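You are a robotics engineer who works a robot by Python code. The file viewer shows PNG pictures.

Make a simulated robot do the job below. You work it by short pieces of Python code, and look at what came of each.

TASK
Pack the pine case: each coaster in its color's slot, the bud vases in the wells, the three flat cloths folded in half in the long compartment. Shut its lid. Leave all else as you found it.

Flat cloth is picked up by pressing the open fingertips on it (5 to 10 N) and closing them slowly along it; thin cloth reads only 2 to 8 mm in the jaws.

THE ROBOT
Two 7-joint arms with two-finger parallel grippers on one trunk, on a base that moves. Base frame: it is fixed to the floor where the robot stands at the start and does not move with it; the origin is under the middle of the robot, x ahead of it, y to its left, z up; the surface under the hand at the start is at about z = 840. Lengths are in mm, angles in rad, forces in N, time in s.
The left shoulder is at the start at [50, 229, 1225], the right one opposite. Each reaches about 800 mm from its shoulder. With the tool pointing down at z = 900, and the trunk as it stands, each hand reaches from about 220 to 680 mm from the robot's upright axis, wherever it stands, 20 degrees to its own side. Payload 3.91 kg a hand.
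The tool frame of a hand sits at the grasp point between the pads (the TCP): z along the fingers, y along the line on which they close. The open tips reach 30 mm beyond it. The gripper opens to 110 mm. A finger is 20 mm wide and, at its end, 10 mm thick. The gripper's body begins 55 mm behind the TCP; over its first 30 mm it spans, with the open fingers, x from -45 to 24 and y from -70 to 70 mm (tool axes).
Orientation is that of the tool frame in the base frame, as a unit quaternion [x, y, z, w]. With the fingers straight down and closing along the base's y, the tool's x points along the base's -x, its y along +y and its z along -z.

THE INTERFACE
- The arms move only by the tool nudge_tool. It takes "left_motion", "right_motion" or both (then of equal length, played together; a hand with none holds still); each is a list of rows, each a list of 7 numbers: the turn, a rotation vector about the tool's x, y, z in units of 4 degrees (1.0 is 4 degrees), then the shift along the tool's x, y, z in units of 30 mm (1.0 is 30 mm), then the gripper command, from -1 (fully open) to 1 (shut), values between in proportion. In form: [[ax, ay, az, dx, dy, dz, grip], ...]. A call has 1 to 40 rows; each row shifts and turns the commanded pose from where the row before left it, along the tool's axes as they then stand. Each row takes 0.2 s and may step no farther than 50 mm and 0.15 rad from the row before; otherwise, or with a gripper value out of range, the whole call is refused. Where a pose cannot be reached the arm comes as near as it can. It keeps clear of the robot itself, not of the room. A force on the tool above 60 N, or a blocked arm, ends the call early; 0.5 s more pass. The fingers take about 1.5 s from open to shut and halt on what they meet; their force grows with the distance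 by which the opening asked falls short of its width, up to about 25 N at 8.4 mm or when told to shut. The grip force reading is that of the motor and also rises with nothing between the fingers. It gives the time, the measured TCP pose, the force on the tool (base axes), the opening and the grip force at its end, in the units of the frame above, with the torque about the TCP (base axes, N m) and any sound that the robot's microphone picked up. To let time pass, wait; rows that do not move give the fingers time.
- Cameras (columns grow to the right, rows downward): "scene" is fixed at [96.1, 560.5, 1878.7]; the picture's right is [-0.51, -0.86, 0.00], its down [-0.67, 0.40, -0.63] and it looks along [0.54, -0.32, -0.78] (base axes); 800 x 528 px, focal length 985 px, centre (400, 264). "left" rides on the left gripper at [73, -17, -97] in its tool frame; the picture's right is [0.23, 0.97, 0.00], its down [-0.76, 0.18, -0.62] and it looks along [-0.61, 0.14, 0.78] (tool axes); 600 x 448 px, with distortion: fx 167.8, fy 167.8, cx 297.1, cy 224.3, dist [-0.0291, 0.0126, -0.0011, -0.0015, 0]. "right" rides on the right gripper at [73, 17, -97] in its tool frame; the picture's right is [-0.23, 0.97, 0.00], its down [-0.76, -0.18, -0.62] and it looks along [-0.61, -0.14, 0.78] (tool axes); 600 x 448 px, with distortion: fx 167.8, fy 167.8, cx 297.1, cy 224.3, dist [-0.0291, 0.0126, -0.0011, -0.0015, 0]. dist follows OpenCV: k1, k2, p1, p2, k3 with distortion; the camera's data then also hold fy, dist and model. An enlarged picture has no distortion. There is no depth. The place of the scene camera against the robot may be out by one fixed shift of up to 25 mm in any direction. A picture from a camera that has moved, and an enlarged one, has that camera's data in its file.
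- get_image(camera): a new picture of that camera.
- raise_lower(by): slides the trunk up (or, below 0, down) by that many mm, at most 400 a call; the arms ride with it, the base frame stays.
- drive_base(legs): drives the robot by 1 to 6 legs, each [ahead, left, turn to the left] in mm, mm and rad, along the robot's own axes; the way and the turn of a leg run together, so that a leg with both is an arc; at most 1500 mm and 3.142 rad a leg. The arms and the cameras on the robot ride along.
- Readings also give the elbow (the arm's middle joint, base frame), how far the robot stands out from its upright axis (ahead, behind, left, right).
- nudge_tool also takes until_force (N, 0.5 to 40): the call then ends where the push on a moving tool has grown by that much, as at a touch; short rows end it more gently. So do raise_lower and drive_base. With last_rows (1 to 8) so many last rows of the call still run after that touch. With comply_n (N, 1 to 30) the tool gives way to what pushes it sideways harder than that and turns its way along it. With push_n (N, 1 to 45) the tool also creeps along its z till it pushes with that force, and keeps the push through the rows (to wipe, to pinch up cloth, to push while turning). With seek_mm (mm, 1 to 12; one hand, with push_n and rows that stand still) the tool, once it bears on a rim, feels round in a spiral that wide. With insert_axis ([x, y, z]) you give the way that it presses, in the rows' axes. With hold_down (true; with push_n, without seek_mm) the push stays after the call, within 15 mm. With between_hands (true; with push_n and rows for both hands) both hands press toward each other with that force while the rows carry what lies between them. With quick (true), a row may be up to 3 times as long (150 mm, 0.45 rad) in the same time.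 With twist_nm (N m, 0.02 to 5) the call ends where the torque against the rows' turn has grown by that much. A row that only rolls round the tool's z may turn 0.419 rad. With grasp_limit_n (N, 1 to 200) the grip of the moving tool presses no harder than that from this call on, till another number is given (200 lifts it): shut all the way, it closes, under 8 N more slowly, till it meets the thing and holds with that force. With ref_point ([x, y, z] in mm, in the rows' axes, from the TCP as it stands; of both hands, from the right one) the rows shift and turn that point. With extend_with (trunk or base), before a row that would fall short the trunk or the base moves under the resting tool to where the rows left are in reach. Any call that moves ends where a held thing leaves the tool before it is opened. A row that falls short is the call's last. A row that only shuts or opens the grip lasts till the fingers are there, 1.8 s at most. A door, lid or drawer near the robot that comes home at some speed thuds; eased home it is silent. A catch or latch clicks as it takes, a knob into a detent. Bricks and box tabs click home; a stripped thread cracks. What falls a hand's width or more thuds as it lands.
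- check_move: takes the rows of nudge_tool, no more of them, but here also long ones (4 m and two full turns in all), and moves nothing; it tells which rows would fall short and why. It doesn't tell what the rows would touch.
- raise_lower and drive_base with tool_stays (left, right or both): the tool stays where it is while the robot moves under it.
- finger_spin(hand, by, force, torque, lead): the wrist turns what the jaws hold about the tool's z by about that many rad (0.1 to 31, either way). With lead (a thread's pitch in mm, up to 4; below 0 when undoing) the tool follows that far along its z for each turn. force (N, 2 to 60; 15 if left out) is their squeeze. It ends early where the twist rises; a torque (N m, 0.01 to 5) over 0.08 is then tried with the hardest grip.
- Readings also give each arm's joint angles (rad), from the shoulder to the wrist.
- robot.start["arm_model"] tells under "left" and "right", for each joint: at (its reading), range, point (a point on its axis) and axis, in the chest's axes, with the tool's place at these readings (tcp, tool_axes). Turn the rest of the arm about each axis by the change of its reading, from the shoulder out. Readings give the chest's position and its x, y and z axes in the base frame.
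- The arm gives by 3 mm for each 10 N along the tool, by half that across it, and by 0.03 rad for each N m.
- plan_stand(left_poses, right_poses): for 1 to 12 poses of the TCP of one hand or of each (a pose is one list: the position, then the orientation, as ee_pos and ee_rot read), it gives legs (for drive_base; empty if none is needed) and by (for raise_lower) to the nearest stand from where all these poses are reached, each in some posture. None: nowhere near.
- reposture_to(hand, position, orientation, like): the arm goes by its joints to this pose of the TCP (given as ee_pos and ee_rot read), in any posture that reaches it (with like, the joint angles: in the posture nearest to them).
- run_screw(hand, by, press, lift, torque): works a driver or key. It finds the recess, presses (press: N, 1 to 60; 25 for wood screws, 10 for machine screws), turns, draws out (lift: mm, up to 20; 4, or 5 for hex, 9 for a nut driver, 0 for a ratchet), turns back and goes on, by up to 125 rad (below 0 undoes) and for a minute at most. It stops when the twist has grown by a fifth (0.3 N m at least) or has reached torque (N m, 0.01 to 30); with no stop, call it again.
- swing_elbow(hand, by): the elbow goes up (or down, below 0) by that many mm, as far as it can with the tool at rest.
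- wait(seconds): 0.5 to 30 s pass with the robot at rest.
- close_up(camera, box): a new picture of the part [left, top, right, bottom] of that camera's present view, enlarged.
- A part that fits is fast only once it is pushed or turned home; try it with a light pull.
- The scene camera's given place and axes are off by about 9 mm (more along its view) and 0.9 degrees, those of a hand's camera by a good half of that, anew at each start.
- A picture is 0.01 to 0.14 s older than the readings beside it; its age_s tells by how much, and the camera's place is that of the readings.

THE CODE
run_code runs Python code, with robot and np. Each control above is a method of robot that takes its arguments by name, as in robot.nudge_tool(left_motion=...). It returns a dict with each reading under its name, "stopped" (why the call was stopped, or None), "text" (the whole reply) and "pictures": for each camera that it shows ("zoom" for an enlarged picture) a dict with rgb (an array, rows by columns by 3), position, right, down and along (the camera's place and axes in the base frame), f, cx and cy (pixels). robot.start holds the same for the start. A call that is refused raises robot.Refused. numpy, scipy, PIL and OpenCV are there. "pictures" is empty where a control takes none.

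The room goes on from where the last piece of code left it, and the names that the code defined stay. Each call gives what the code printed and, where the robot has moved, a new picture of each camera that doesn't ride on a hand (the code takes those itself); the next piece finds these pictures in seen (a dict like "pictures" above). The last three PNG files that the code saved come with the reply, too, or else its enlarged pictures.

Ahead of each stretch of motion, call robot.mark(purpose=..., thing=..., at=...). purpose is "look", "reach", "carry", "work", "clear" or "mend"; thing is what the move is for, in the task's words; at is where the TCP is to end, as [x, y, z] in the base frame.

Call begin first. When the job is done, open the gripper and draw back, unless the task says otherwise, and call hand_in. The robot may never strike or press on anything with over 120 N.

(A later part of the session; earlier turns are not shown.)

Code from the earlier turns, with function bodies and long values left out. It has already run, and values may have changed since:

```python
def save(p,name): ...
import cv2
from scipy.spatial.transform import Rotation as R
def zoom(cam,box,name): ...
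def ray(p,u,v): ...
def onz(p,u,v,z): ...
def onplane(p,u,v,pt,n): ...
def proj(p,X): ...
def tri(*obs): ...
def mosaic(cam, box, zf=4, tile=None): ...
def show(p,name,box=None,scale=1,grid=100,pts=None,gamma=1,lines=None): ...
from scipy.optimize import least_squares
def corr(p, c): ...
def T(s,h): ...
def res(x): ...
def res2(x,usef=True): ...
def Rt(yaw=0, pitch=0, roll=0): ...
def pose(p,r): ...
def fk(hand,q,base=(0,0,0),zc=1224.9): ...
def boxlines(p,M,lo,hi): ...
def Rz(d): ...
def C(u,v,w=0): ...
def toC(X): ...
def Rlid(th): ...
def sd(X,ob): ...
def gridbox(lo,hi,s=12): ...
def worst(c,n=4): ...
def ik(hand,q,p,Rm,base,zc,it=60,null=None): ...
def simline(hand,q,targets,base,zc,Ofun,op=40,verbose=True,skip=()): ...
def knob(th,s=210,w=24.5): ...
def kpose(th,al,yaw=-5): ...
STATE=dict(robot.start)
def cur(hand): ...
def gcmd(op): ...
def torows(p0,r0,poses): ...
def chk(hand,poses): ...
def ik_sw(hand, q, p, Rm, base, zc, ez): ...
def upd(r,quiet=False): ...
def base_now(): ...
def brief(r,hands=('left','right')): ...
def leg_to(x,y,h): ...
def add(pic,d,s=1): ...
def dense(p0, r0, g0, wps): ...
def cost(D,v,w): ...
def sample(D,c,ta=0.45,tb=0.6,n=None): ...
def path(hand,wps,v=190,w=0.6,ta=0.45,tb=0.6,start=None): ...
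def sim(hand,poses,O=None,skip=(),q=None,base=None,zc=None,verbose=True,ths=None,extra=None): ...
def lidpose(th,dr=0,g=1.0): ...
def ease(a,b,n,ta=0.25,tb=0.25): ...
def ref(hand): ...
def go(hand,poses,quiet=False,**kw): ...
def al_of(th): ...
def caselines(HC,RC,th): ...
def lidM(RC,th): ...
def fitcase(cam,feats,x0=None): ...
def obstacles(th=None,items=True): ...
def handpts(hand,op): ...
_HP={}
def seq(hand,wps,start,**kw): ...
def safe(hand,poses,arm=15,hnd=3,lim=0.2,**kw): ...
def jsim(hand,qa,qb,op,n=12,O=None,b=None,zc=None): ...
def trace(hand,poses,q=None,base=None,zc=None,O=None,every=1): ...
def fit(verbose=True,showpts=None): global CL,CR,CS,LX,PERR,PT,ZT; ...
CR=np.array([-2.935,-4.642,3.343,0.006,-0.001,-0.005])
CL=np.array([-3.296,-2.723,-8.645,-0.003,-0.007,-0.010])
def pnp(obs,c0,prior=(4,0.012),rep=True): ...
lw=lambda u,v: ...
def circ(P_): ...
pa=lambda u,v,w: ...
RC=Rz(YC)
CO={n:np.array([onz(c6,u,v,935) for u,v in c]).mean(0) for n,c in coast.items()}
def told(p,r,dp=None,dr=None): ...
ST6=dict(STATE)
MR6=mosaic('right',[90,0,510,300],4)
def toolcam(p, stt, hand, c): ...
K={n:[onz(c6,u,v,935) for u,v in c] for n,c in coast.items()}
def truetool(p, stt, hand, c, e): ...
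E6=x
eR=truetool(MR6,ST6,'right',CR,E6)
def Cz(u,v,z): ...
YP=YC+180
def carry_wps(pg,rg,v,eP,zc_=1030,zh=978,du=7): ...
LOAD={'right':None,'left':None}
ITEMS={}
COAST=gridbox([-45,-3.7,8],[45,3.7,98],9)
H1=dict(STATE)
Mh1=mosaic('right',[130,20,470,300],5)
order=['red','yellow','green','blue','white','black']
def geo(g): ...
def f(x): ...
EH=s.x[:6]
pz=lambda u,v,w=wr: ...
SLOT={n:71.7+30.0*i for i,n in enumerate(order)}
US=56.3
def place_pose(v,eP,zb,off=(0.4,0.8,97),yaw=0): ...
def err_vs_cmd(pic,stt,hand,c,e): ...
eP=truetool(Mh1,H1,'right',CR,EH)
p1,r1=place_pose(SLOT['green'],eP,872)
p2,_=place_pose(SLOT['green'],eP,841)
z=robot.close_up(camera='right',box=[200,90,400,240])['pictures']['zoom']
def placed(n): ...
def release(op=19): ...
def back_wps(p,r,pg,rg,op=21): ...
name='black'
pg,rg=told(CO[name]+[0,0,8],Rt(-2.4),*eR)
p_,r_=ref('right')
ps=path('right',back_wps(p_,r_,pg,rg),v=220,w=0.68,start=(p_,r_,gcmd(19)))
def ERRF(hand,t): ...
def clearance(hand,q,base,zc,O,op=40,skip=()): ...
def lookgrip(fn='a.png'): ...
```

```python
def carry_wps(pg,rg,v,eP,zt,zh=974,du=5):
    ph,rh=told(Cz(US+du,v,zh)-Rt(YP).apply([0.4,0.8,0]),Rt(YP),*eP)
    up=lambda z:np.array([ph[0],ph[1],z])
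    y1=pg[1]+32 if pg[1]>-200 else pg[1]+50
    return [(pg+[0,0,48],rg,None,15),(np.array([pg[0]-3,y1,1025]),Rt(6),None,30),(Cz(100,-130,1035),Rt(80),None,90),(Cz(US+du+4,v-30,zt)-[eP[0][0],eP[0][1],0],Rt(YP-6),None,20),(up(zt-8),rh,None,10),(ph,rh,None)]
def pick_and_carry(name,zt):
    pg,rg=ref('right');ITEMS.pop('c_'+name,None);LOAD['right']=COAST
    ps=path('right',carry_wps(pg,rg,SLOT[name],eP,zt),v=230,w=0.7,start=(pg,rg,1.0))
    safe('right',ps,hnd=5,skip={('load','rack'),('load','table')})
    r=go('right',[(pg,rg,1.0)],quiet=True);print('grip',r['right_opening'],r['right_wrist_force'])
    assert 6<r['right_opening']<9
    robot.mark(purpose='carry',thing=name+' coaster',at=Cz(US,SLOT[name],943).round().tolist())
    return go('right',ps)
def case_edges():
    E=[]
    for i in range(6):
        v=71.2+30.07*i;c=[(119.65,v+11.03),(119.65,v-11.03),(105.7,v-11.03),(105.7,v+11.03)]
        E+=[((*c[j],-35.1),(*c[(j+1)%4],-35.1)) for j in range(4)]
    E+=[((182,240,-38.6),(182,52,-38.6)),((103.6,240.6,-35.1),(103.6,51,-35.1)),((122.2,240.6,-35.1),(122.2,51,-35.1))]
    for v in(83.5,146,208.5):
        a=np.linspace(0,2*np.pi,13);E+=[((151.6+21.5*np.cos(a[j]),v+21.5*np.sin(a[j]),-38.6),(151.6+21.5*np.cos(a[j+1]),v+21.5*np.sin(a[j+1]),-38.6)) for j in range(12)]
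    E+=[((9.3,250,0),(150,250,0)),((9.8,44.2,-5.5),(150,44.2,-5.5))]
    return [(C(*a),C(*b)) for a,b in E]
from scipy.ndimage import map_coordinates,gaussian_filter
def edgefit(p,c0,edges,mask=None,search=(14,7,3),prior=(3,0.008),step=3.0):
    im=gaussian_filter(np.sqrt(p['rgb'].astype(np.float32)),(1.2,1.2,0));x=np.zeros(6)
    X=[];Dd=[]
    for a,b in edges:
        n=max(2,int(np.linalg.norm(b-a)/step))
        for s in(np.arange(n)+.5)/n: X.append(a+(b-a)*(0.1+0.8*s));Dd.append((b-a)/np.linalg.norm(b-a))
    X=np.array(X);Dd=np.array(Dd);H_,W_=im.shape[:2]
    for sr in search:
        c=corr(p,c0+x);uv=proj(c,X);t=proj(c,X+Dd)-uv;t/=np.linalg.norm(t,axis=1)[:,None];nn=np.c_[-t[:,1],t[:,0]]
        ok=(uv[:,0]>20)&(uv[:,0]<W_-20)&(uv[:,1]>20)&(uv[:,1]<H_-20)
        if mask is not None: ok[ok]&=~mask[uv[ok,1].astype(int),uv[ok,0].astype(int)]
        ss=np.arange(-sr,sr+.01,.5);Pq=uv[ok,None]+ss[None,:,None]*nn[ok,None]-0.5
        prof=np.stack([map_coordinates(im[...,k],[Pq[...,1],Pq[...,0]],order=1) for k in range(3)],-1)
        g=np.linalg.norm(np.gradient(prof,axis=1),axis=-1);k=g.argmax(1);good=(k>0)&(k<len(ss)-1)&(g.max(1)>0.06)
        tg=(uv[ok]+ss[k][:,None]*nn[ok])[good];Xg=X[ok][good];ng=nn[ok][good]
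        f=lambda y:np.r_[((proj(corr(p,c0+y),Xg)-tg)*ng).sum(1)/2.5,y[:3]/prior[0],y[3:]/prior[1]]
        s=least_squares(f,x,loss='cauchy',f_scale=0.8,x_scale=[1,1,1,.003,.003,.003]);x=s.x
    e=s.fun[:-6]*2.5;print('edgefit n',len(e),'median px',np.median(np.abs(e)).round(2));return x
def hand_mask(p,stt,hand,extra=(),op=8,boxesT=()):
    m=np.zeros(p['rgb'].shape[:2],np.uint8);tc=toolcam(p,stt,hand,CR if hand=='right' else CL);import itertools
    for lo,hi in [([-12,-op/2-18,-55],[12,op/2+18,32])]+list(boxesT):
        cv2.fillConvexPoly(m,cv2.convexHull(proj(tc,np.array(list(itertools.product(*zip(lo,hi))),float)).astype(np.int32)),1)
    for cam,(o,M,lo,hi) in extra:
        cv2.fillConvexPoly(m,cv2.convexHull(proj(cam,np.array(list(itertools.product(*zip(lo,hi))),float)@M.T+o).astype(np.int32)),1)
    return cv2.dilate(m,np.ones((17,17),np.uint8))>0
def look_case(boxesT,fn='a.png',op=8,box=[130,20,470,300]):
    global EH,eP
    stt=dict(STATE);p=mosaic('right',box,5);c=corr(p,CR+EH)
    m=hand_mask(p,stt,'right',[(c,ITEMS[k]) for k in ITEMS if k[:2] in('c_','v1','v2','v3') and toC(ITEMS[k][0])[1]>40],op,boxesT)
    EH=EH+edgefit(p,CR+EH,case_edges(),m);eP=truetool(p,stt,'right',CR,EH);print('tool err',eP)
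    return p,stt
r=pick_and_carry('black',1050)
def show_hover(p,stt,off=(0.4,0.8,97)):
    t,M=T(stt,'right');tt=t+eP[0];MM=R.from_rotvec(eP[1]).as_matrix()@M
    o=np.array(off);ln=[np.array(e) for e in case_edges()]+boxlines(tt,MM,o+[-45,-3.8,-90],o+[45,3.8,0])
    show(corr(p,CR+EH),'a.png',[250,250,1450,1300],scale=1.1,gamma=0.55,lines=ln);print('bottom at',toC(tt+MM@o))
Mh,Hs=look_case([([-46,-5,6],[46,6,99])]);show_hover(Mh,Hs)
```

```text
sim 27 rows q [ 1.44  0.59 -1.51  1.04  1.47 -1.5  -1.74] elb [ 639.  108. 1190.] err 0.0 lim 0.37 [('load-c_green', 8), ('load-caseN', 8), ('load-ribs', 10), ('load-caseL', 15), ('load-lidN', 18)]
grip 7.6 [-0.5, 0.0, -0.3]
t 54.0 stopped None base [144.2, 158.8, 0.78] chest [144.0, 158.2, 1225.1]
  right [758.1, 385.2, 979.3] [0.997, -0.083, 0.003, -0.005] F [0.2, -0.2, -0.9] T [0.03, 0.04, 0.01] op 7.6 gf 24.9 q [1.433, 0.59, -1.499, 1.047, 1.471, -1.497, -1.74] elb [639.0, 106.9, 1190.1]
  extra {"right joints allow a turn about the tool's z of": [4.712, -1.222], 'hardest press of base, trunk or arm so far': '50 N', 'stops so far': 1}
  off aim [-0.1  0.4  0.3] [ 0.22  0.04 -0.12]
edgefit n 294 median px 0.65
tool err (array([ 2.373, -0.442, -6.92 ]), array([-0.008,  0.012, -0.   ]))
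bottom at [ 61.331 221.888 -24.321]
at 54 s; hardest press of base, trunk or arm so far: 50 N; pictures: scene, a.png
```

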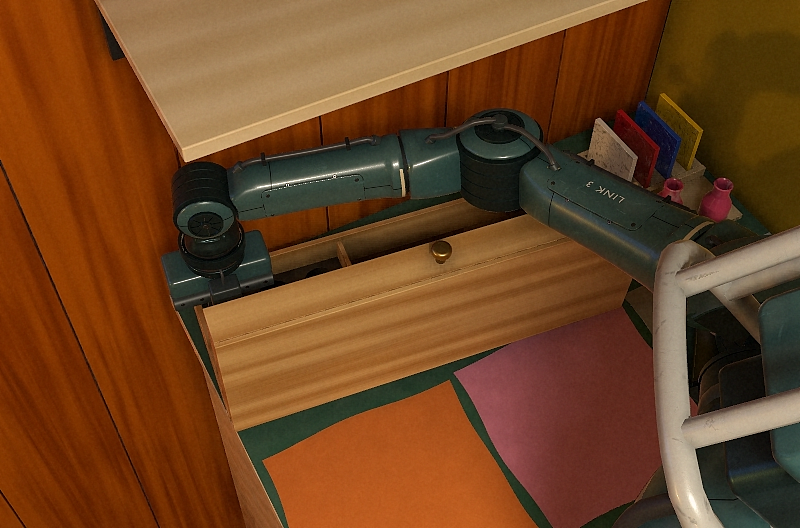

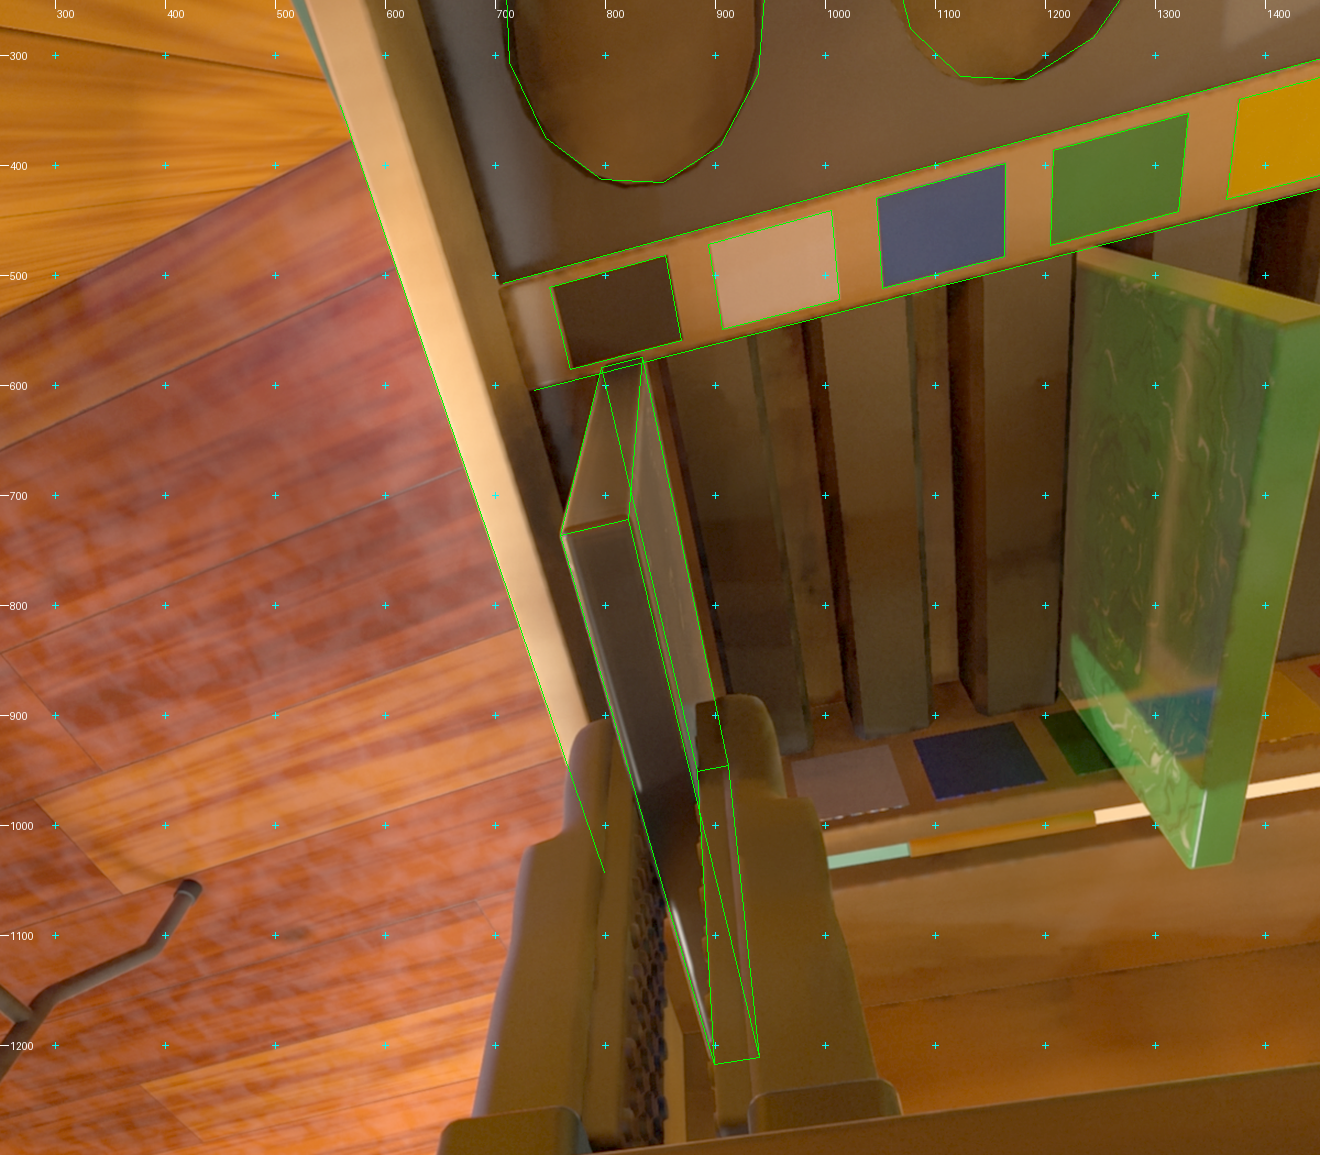

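```python
def insert(name,off=(0.4,0.8,97)):
    p1,r1=place_pose(SLOT[name],eP,868,off);p2,_=place_pose(SLOT[name],eP,840.5,off);du=RC[:,0]*0.5
    ps=path('right',[(p1+du,r1,None,3),(p2+du,r1,None)],v=40,ta=0.2,tb=0.2,start=(*ref('right'),1.0))
    r=go('right',ps,until_force=4)
    p_,r_=cur('right');b=toC(p_+eP[0]+(R.from_rotvec(eP[1])*r_).apply(off));print('bottom at',b)
    z=robot.close_up(camera='right',box=[170,80,430,275])['pictures']['zoom'];show(z,'b.png',scale=1.5,gamma=0.6,grid=0)
    return b
def leave_and_reach(prev,nxt):
    global name
    placed(prev);LOAD['right']=None;name=nxt
    pg,rg=told(CO[nxt]+[0,0,8],Rt(-2.4),*eR);p_,r_=ref('right')
    ps=path('right',back_wps(p_,r_,pg,rg,19),v=230,w=0.7,start=(p_,r_,gcmd(18)))
    safe('right',ps,hnd=2)
    robot.mark(purpose='clear',thing=prev+' coaster',at=(p_+[0,0,42]).round().tolist());release(18)
    robot.mark(purpose='reach',thing=nxt+' coaster',at=pg.round().tolist())
    go('right',ps);lookgrip()
bt=insert('black')
if bt[2]<-53: leave_and_reach('black','white')
```

```text
t 55.8 stopped None base [144.2, 158.8, 0.78] chest [143.8, 158.2, 1225.2]
  right [752.8, 386.4, 945.9] [0.997, -0.083, 0.005, -0.004] F [0.3, -0.5, 1.4] T [0.02, 0.05, 0.01] op 7.6 gf 24.9 q [1.375, 0.576, -1.506, 1.037, 1.442, -1.442, -1.731] elb [636.0, 110.1, 1174.0]
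  extra {"right joints allow a turn about the tool's z of": [4.712, -1.222], 'hardest press of base, trunk or arm so far': '50 N', 'stops so far': 1}
  off aim [-0.3  0.5  1.5] [-0.07  0.07 -0.11]
bottom at [ 56.308 222.042 -57.719]
sim 26 rows q [ 1.32  1.84 -1.75  1.23  1.79 -1.2   0.16] elb [ 509. -230. 1238.] err 0.0 lim 0.45 [('finger-c_black', 3), ('finger-c_white', 5), ('finger-c_red', 9), ('fore-knob', 10), ('finger-caseL', 17)]
Traceback (most recent call last):
  File "code57", line 19, in <module>
    if bt[2]<-53: leave_and_reach('black','white')
                  ~~~~~~~~~~~~~~~^^^^^^^^^^^^^^^^^
  File "code57", line 14, in leave_and_reach
    safe('right',ps,hnd=2)
    ~~~~^^^^^^^^^^^^^^^^^^
  File "code38", line 15, in safe
    assert a>=arm and h>=hnd and E<2,('unsafe',a,h,E)
           ^^^^^^^^^^^^^^^^^^^^^^^^^
AssertionError: ('unsafe', 10.528264256300218, 3.0343846855753824, np.float64(0.01964056800779145))
at 56 s; hardest press of base, trunk or arm so far: 50 N; pictures: scene, b.png
```

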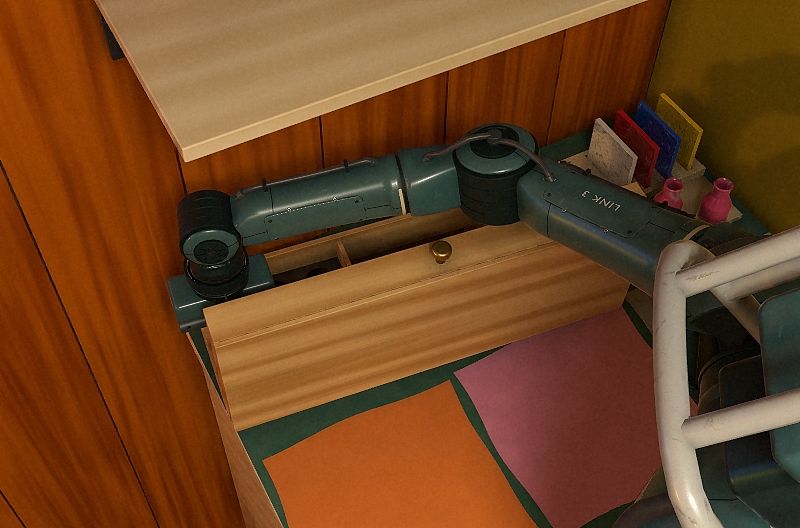

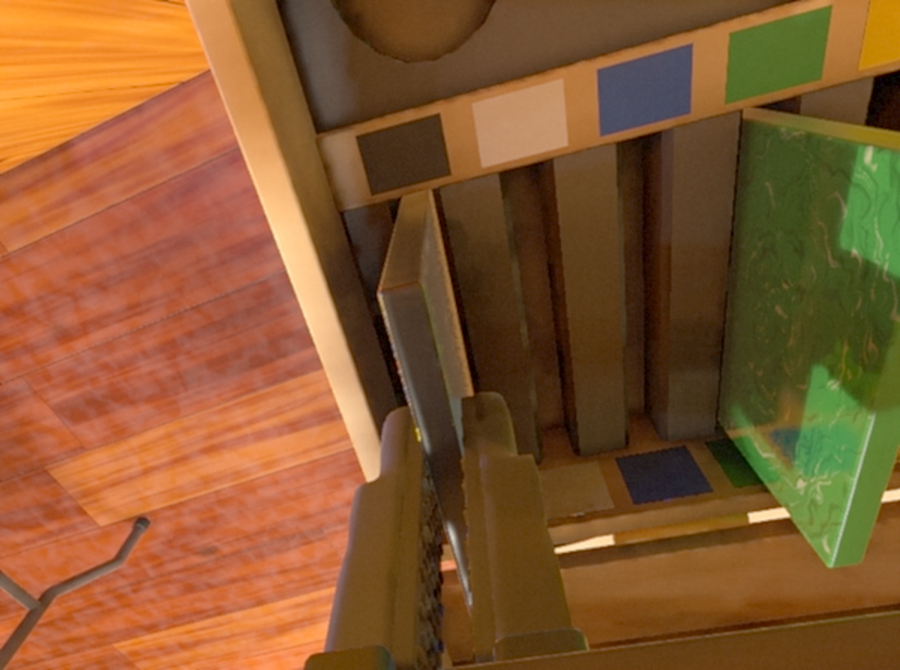

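```python
def leave_and_reach(prev,nxt,arm=15):
    global name
    placed(prev);LOAD['right']=None;name=nxt
    pg,rg=told(CO[nxt]+[0,0,8],Rt(-2.4),*eR);p_,r_=ref('right')
    ps=path('right',back_wps(p_,r_,pg,rg,19),v=230,w=0.7,start=(p_,r_,gcmd(18)))
    safe('right',ps,hnd=2,arm=arm)
    robot.mark(purpose='clear',thing=prev+' coaster',at=(p_+[0,0,42]).round().tolist());release(18)
    robot.mark(purpose='reach',thing=nxt+' coaster',at=pg.round().tolist())
    go('right',ps);lookgrip()
leave_and_reach('black','white',arm=9)
```

```text
sim 26 rows q [ 1.32  1.84 -1.75  1.23  1.79 -1.2   0.16] elb [ 509. -230. 1238.] err 0.0 lim 0.45 [('finger-c_black', 3), ('finger-c_white', 5), ('finger-c_red', 9), ('fore-knob', 10), ('finger-caseL', 17)]
t 62.1 stopped None base [144.2, 158.8, 0.78] chest [143.8, 158.2, 1225.7]
  right [792.0, -216.0, 945.1] [0.017, 1.0, 0.0, 0.002] F [0.2, 0.1, 0.4] T [-0.02, 0.03, 0.02] op 18.4 gf 0.1 q [1.358, 1.845, -1.768, 1.225, 1.77, -1.211, 0.155] elb [507.9, -230.0, 1235.8]
  extra {"right joints allow a turn about the tool's z of": [2.793, -3.142], 'hardest press of base, trunk or arm so far': '50 N', 'stops so far': 1}
  off aim [0.5 0.3 0.7] [-0.16  0.01  0.43]
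at 62 s; hardest press of base, trunk or arm so far: 50 N; pictures: scene, a.png
```

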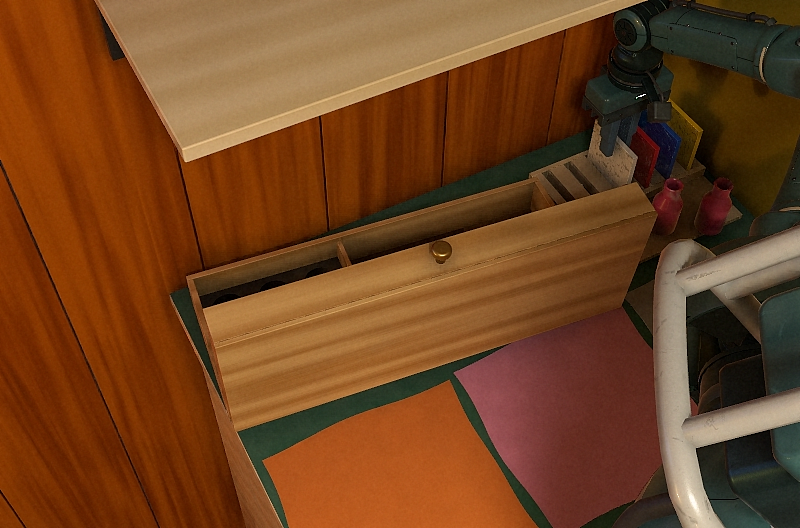

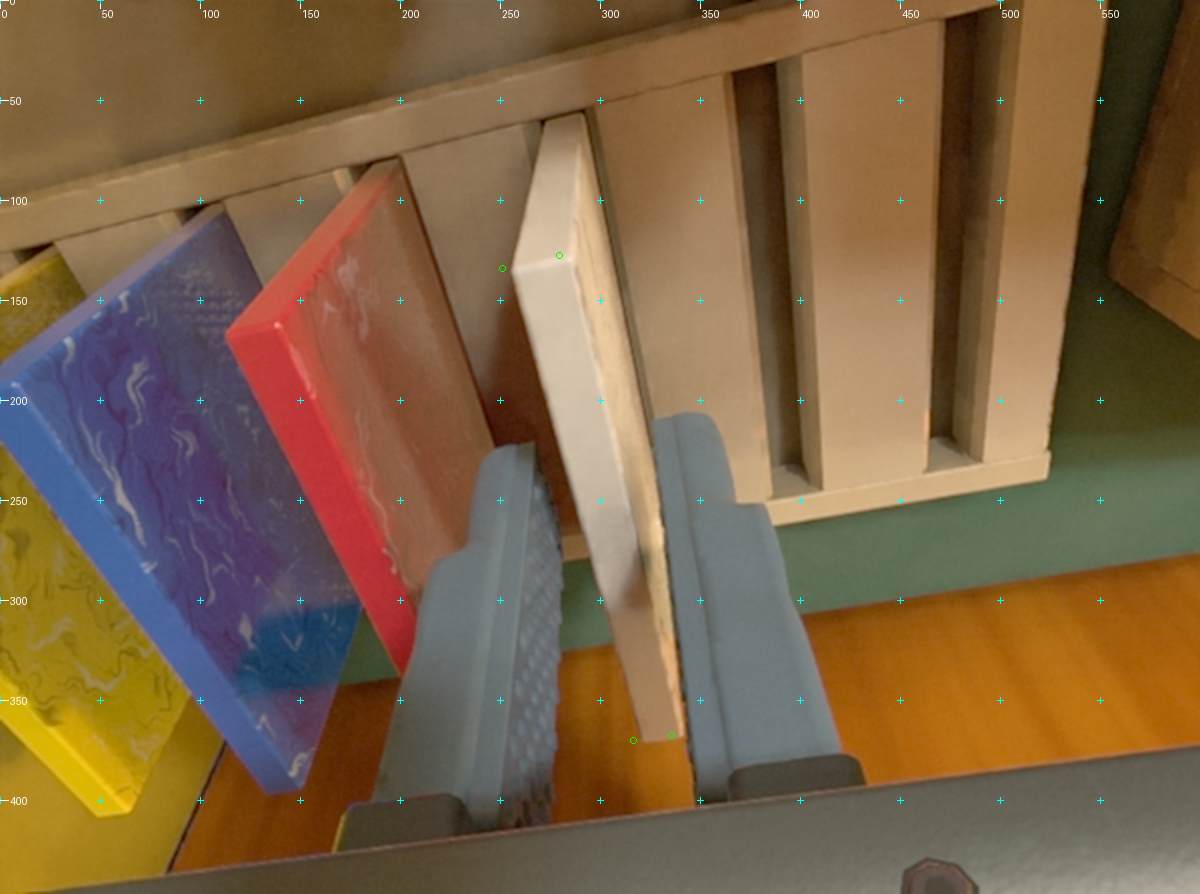

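```python
def pick_and_carry(name,zt,dy=0):
    pg,rg=ref('right');pg=pg+[0,dy,0];ITEMS.pop('c_'+name,None);LOAD['right']=COAST
    ps=path('right',carry_wps(pg,rg,SLOT[name],eP,zt),v=230,w=0.7,start=(pg,rg,1.0))
    safe('right',ps,hnd=5,skip={('load','rack'),('load','table')})
    r=go('right',[(pg,rg,1.0)],quiet=True);print('grip',r['right_opening'],r['right_wrist_force'])
    assert 6<r['right_opening']<9
    robot.mark(purpose='carry',thing=name+' coaster',at=Cz(US,SLOT[name],943).round().tolist())
    return go('right',ps)
eR0=eR
def eRack(y): return (eR0[0]+np.array([0,-0.021*max(0,-145-y),0]),eR0[1])
def ERRF(hand,t):
    if hand!='right': return np.zeros(3)
    if t[1]<-140: return eRack(t[1]-6)[0]
    s=np.clip((t[1]+140)/(YLAST+140),0,1.2);return eR0[0]*(1-s)+eP[0]*s
YLAST=385
r=pick_and_carry('white',1052,1.2)
Mh,Hs=look_case([([-46,-5,6],[46,6,99])]);show_hover(Mh,Hs);YLAST=cur('right')[0][1]
```

```text
sim 27 rows q [ 1.39  0.7  -1.44  1.21  1.43 -1.52 -1.7 ] elb [ 645.   73. 1184.] err 0.0 lim 0.33 [('load-caseN', 8), ('load-c_green', 10), ('load-ribs', 11), ('finger-c_black', 17), ('load-lidN', 18)]
grip 7.6 [0.3, -0.1, 0.4]
t 68.6 stopped None base [144.2, 158.8, 0.78] chest [143.9, 158.4, 1224.7]
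  right [752.4, 356.1, 981.4] [0.997, -0.081, 0.005, -0.008] F [0.0, 0.1, -0.7] T [-0.02, 0.0, 0.02] op 7.6 gf 25.1 q [1.391, 0.705, -1.435, 1.213, 1.429, -1.522, -1.696] elb [646.0, 71.1, 1182.9]
  extra {"right joints allow a turn about the tool's z of": [4.712, -1.222], 'hardest press of base, trunk or arm so far': '50 N', 'stops so far': 1}
  off aim [-0.2  0.6  0.5] [0.39 0.04 0.12]
edgefit n 347 median px 0.71
tool err (array([ 2.384,  1.898, -7.028]), array([-0.025,  0.013,  0.001]))
bottom at [ 60.625 193.592 -22.316]
at 69 s; hardest press of base, trunk or arm so far: 50 N; pictures: scene, a.png
```

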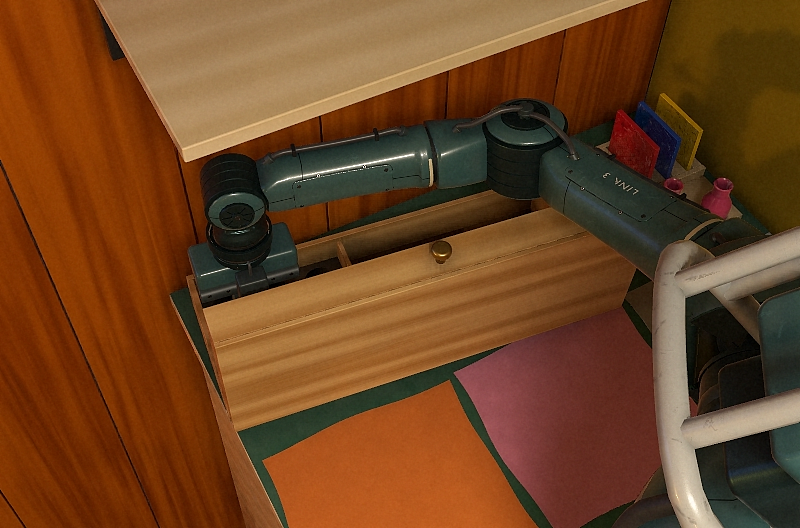

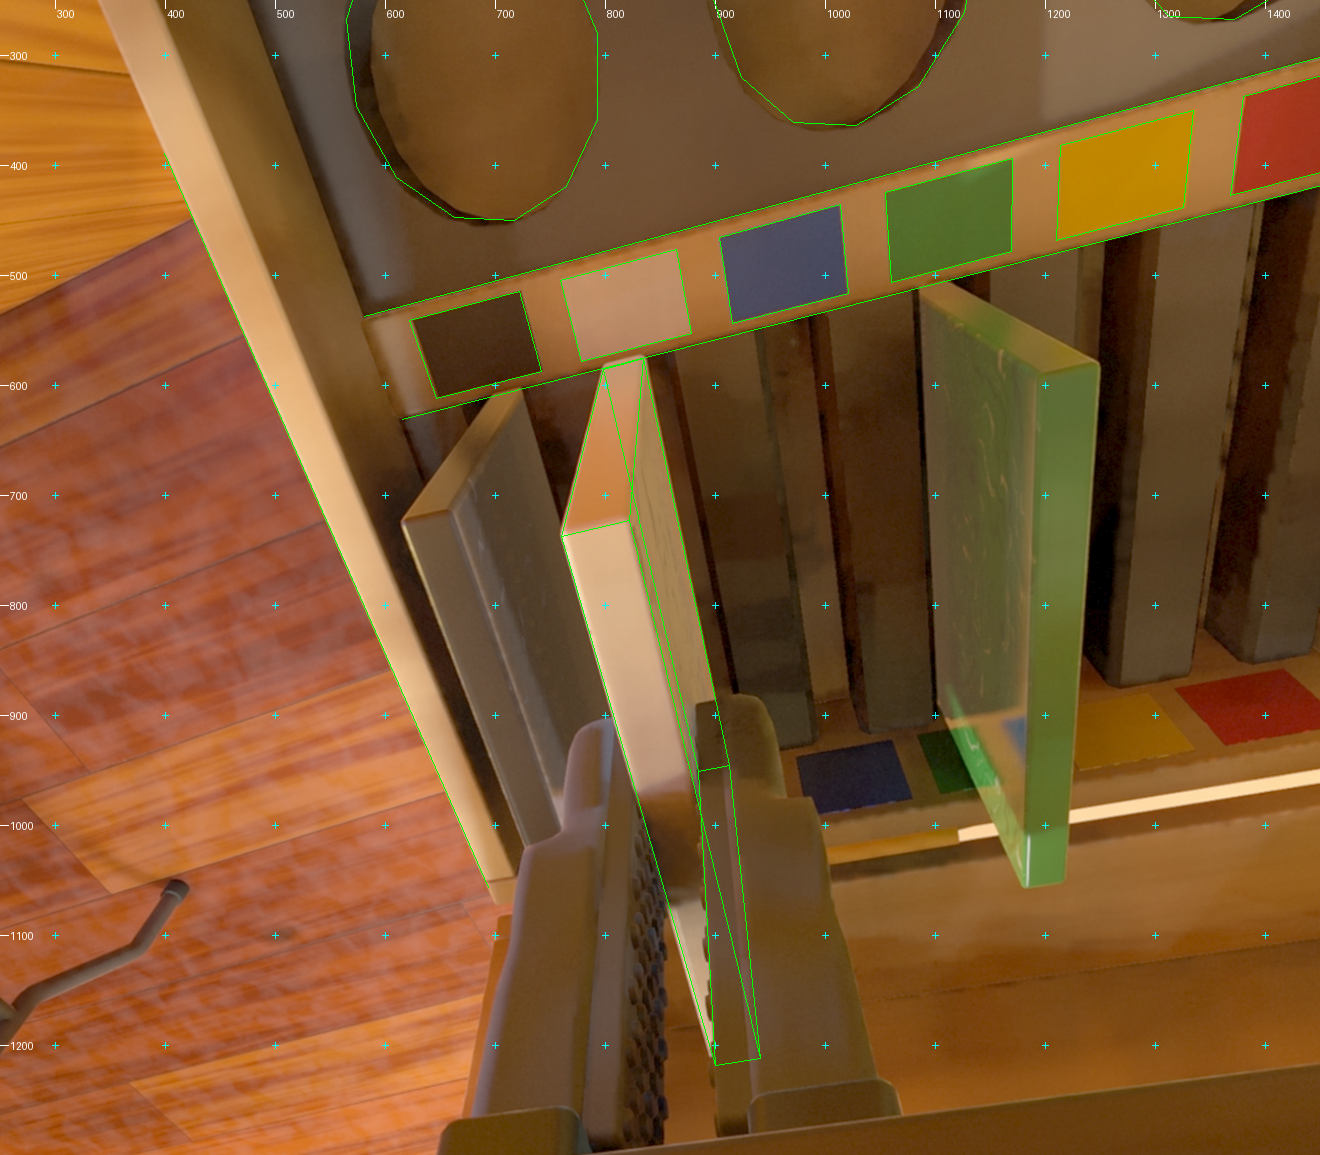

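```python
def cam_err(p,stt,dp,dr,hand='right'):
    # picture pose error that corresponds to a tool error (dp,dr)
    c=corr(p,CR if hand=='right' else CL);A=np.stack([c['right'],c['down'],c['along']],1);t0,_=T(stt,hand)
    return np.r_[A.T@(dp+np.cross(dr,c['position']-t0)),A.T@dr]
ROT0=np.array([-0.007,0.010,0.0])
def fit_case_pic(p,stt,boxesT,op):
    global EH,eP
    e0=cam_err(p,stt,np.array([2.,0,-6.]),ROT0);c=corr(p,CR+e0)
    m=hand_mask(p,stt,'right',[(c,ITEMS[k]) for k in ITEMS if k[:2] in('c_','v1','v2','v3') and toC(ITEMS[k][0])[1]>40],op,boxesT)
    EH=e0+edgefit(p,CR+e0,case_edges(),m,prior=(3,0.0025));eP=truetool(p,stt,'right',CR,EH);print('tool err',eP)
def look_case(boxesT,op=8,box=[130,20,470,300]):
    stt=dict(STATE);p=mosaic('right',box,5);fit_case_pic(p,stt,boxesT,op);return p,stt
fit_case_pic(Mh,Hs,[([-46,-5,6],[46,6,99])],8);show_hover(Mh,Hs)
```

```text
edgefit n 348 median px 0.66
tool err (array([ 2.524,  1.6  , -6.827]), array([-0.022,  0.014,  0.001]))
bottom at [ 60.646 193.538 -22.119]
at 69 s; hardest press of base, trunk or arm so far: 50 N; pictures: a.png
```

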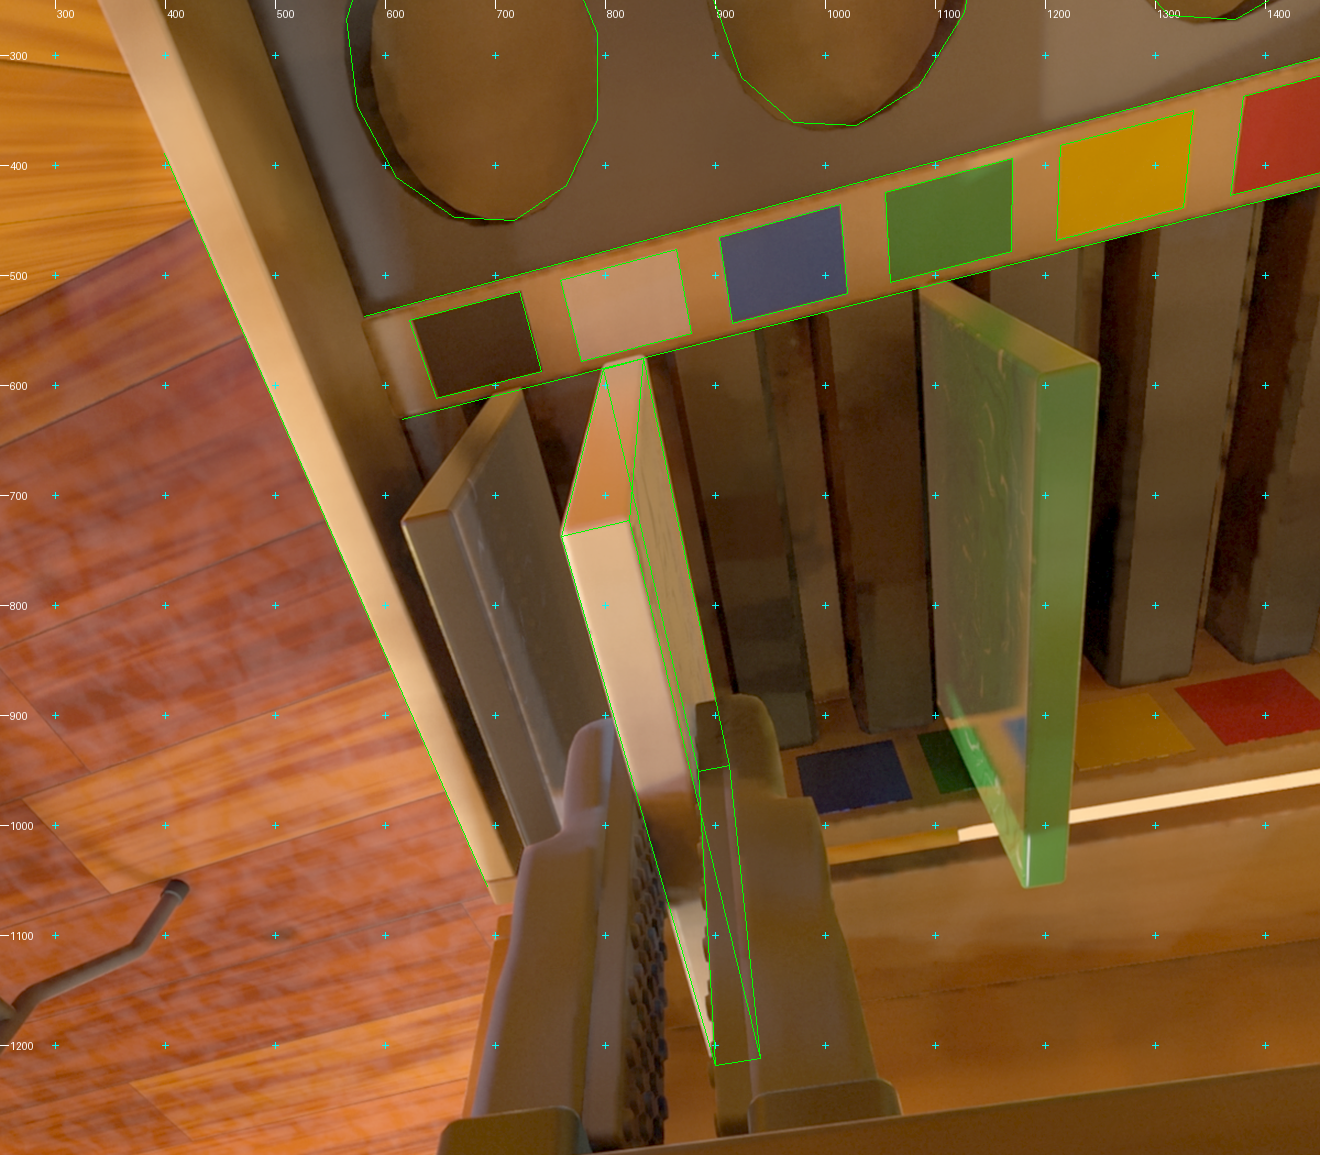

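```python
def anchor(stt,off=(0.4,0.8,97)):
    global eP
    t,M=T(stt,'right');eP=(eP[0]+np.cross(eP[1]-ROT0,M@np.array(off)),ROT0.copy());print('anchored',eP)
anchor(Hs)
bt=insert('white')
if bt[2]<-53: leave_and_reach('white','red',arm=9)
```

```text
anchored (array([ 2.135,  0.118, -6.842]), array([-0.007,  0.01 ,  0.   ]))
t 70.5 stopped None base [144.2, 158.8, 0.78] chest [143.7, 158.4, 1224.7]
  right [749.0, 356.0, 945.8] [0.997, -0.081, 0.002, -0.005] F [0.6, 0.2, 0.9] T [-0.01, 0.04, -0.01] op 7.6 gf 24.8 q [1.33, 0.688, -1.443, 1.189, 1.407, -1.466, -1.703] elb [642.0, 73.9, 1167.0]
  extra {"right joints allow a turn about the tool's z of": [4.712, -1.222], 'hardest press of base, trunk or arm so far': '50 N', 'stops so far': 1}
  off aim [0.6 0.3 1.5] [0.15 0.3  0.13]
bottom at [ 56.775 192.255 -57.744]
sim 26 rows q [ 1.26  1.84 -1.75  1.11  1.88 -1.18  0.02] elb [ 509. -229. 1241.] err 0.0 lim 0.42 [('finger-c_black', 1), ('finger-c_red', 3), ('finger-c_white', 4), ('finger-c_blue', 7), ('fore-knob', 15)]
Traceback (most recent call last):
  File "code61", line 7, in <module>
    if bt[2]<-53: leave_and_reach('white','red',arm=9)
                  ~~~~~~~~~~~~~~~^^^^^^^^^^^^^^^^^^^^^
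  File "code58", line 7, in leave_and_reach
    safe('right',ps,hnd=2,arm=arm)
    ~~~~^^^^^^^^^^^^^^^^^^^^^^^^^^
  File "code38", line 15, in safe
    assert a>=arm and h>=hnd and E<2,('unsafe',a,h,E)
           ^^^^^^^^^^^^^^^^^^^^^^^^^
AssertionError: ('unsafe', 15.668969776670401, 1.2766414944996907, np.float64(0.013753828597782725))
at 71 s; hardest press of base, trunk or arm so far: 50 N; pictures: scene, b.png
```

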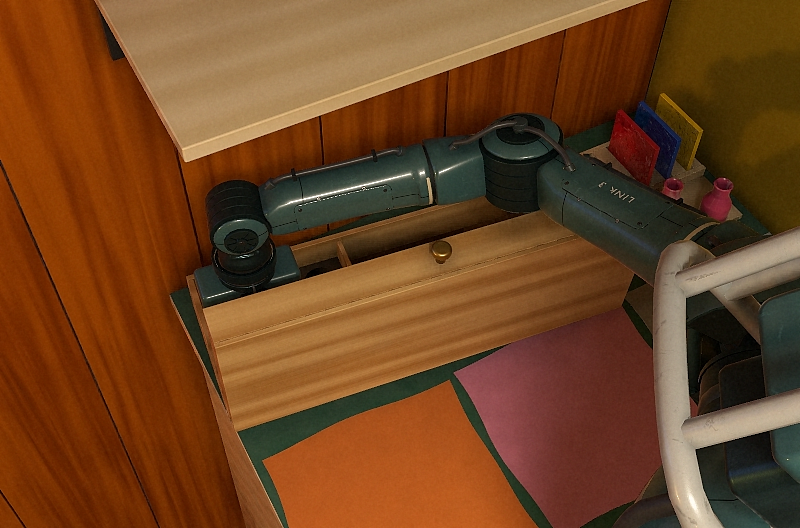

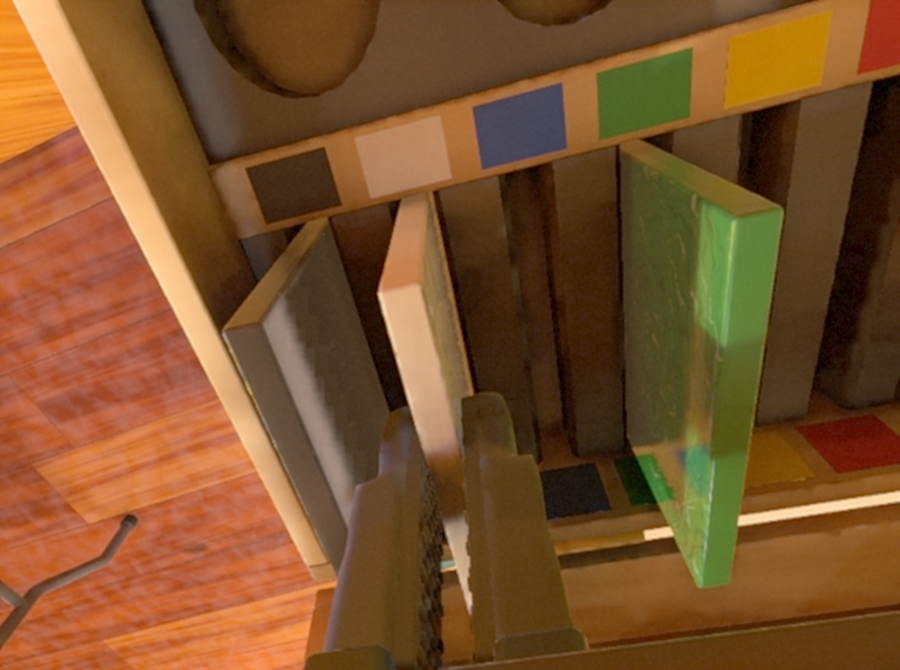

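```python
tc=toolcam(MR6,ST6,'right',CR)
print([onplane(tc,u/.85,v/.85,[10,0,0],[1,0,0]).round(1) for u,v in[(772,663),(812,668),(831,722),(853,722),(895,895)]])
_HP.clear()
def handpts(hand,op):
    key=(hand,int(op))
    if key not in _HP:
        s=1 if hand=='right' else -1;h=int(op)/2
        _HP[key]=dict(finger=np.vstack([gridbox([-10,h,4],[10,h+10.5,30],8),gridbox([-10,-h-10.5,4],[10,-h,30],8),gridbox([-11,h,-55],[11,h+16,4]),gridbox([-11,-h-16,-55],[11,-h,4])]),
          body=np.vstack([gridbox([-24,-55,-112],[24,55,-55]),gridbox([-45,-28,-112],[-24,28,-65]),gridbox([-28,-28,-160],[28,28,-112])]),
          cam=np.vstack([gridbox([64,s*19-16,-124],[97,s*19+16,-86]),np.linspace([30,s*7,-128],[72,s*17,-112],5)]))
    return _HP[key]
def leave_and_reach(prev,nxt,arm=15):
    global name
    placed(prev);LOAD['right']=None;name=nxt
    pg,rg=told(CO[nxt]+[0,0,8],Rt(-2.4),*eRack(CO[nxt][1]));p_,r_=ref('right')
    ps=path('right',back_wps(p_,r_,pg,rg,20),v=230,w=0.7,start=(p_,r_,gcmd(17)))
    safe('right',ps,hnd=2,arm=arm)
    robot.mark(purpose='clear',thing=prev+' coaster',at=(p_+[0,0,42]).round().tolist());release(17)
    robot.mark(purpose='reach',thing=nxt+' coaster',at=pg.round().tolist())
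    go('right',ps);lookgrip()
def lookgrip(fn='a.png'):
    z=robot.close_up(camera='right',box=[230,110,370,290])['pictures']['zoom'];c=corr(z,CR+cam_err(z,STATE,*eRack(CO[name][1])))
    show(c,fn,scale=2,gamma=0.6,grid=50,pts=K[name]);return z
leave_and_reach('white','red',arm=9)
```

```text
[array([10. , 13.1, 30.1]), array([10. , 21.9, 24. ]), array([10. , 22.6,  1.6]), array([10. , 26.6,  0.2]), array([ 10. ,  24.4, -41.8])]
sim 26 rows q [ 1.26  1.84 -1.75  1.12  1.88 -1.18  0.03] elb [ 509. -229. 1241.] err 0.0 lim 0.42 [('finger-c_white', 3), ('finger-c_black', 6), ('finger-c_red', 6), ('finger-c_blue', 9), ('fore-knob', 15)]
t 76.7 stopped None base [144.2, 158.8, 0.78] chest [143.7, 158.4, 1225.0]
  right [790.7, -252.4, 944.3] [0.022, 1.0, 0.003, 0.001] F [-0.2, 0.0, 0.1] T [0.01, -0.02, 0.0] op 20.5 gf 0.1 q [1.285, 1.841, -1.763, 1.105, 1.873, -1.192, 0.021] elb [510.3, -229.1, 1239.1]
  extra {"right joints allow a turn about the tool's z of": [2.967, -2.967], 'hardest press of base, trunk or arm so far': '50 N', 'stops so far': 1}
  off aim [ 0.7 -0.3 -0.1] [ 0.19  0.12 -0.14]
at 77 s; hardest press of base, trunk or arm so far: 50 N; pictures: scene, a.png
```

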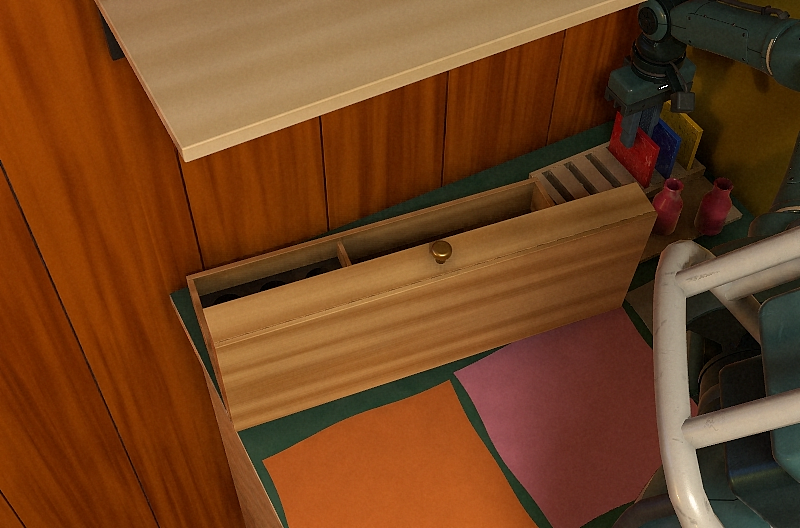

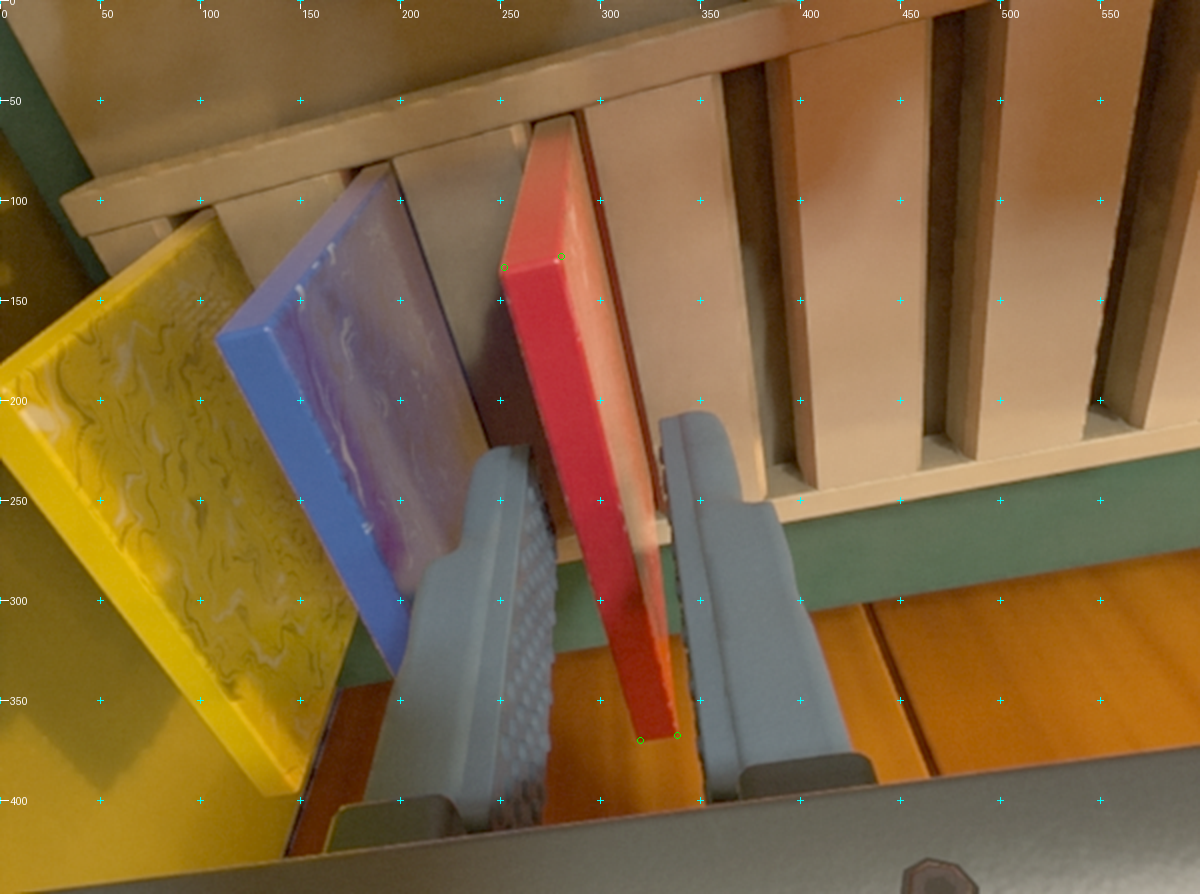

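```python
ST7=dict(STATE);MR7=mosaic('right',[0,0,330,448],3)
show(MR7,'b.png',scale=0.9,gamma=0.6)
r=pick_and_carry('red',1028,0)
Mh,Hs=look_case([([-46,-5,6],[46,6,99])]);show_hover(Mh,Hs);YLAST=cur('right')[0][1]
```

```text
sim 27 rows q [ 1.28  1.09 -1.35  1.64  1.43 -1.53 -1.66] elb [ 637.  -50. 1183.] err 0.0 lim 0.38 [('load-caseN', 8), ('load-ribs', 12), ('load-v1n', 14), ('load-lidN', 17), ('load-div', 18)]
grip 7.6 [-0.1, 0.1, 0.2]
t 83.4 stopped None base [144.2, 158.8, 0.78] chest [143.9, 158.4, 1224.6]
  right [733.5, 236.3, 980.8] [0.997, -0.081, 0.004, -0.003] F [-0.6, -0.4, -1.0] T [0.05, -0.07, 0.0] op 7.6 gf 25.1 q [1.276, 1.093, -1.346, 1.642, 1.428, -1.534, -1.663] elb [637.1, -49.9, 1182.2]
  extra {"right joints allow a turn about the tool's z of": [4.712, -1.222], 'hardest press of base, trunk or arm so far': '50 N', 'stops so far': 1}
  off aim [ 0.3 -0.3 -0. ] [-0.1   0.09  0.13]
edgefit n 339 median px 0.54
tool err (array([ 3.93 , -0.611, -4.444]), array([-0.   ,  0.029, -0.001]))
bottom at [ 61.42   71.208 -20.331]
at 83 s; hardest press of base, trunk or arm so far: 50 N; pictures: scene, b.png, a.png
```

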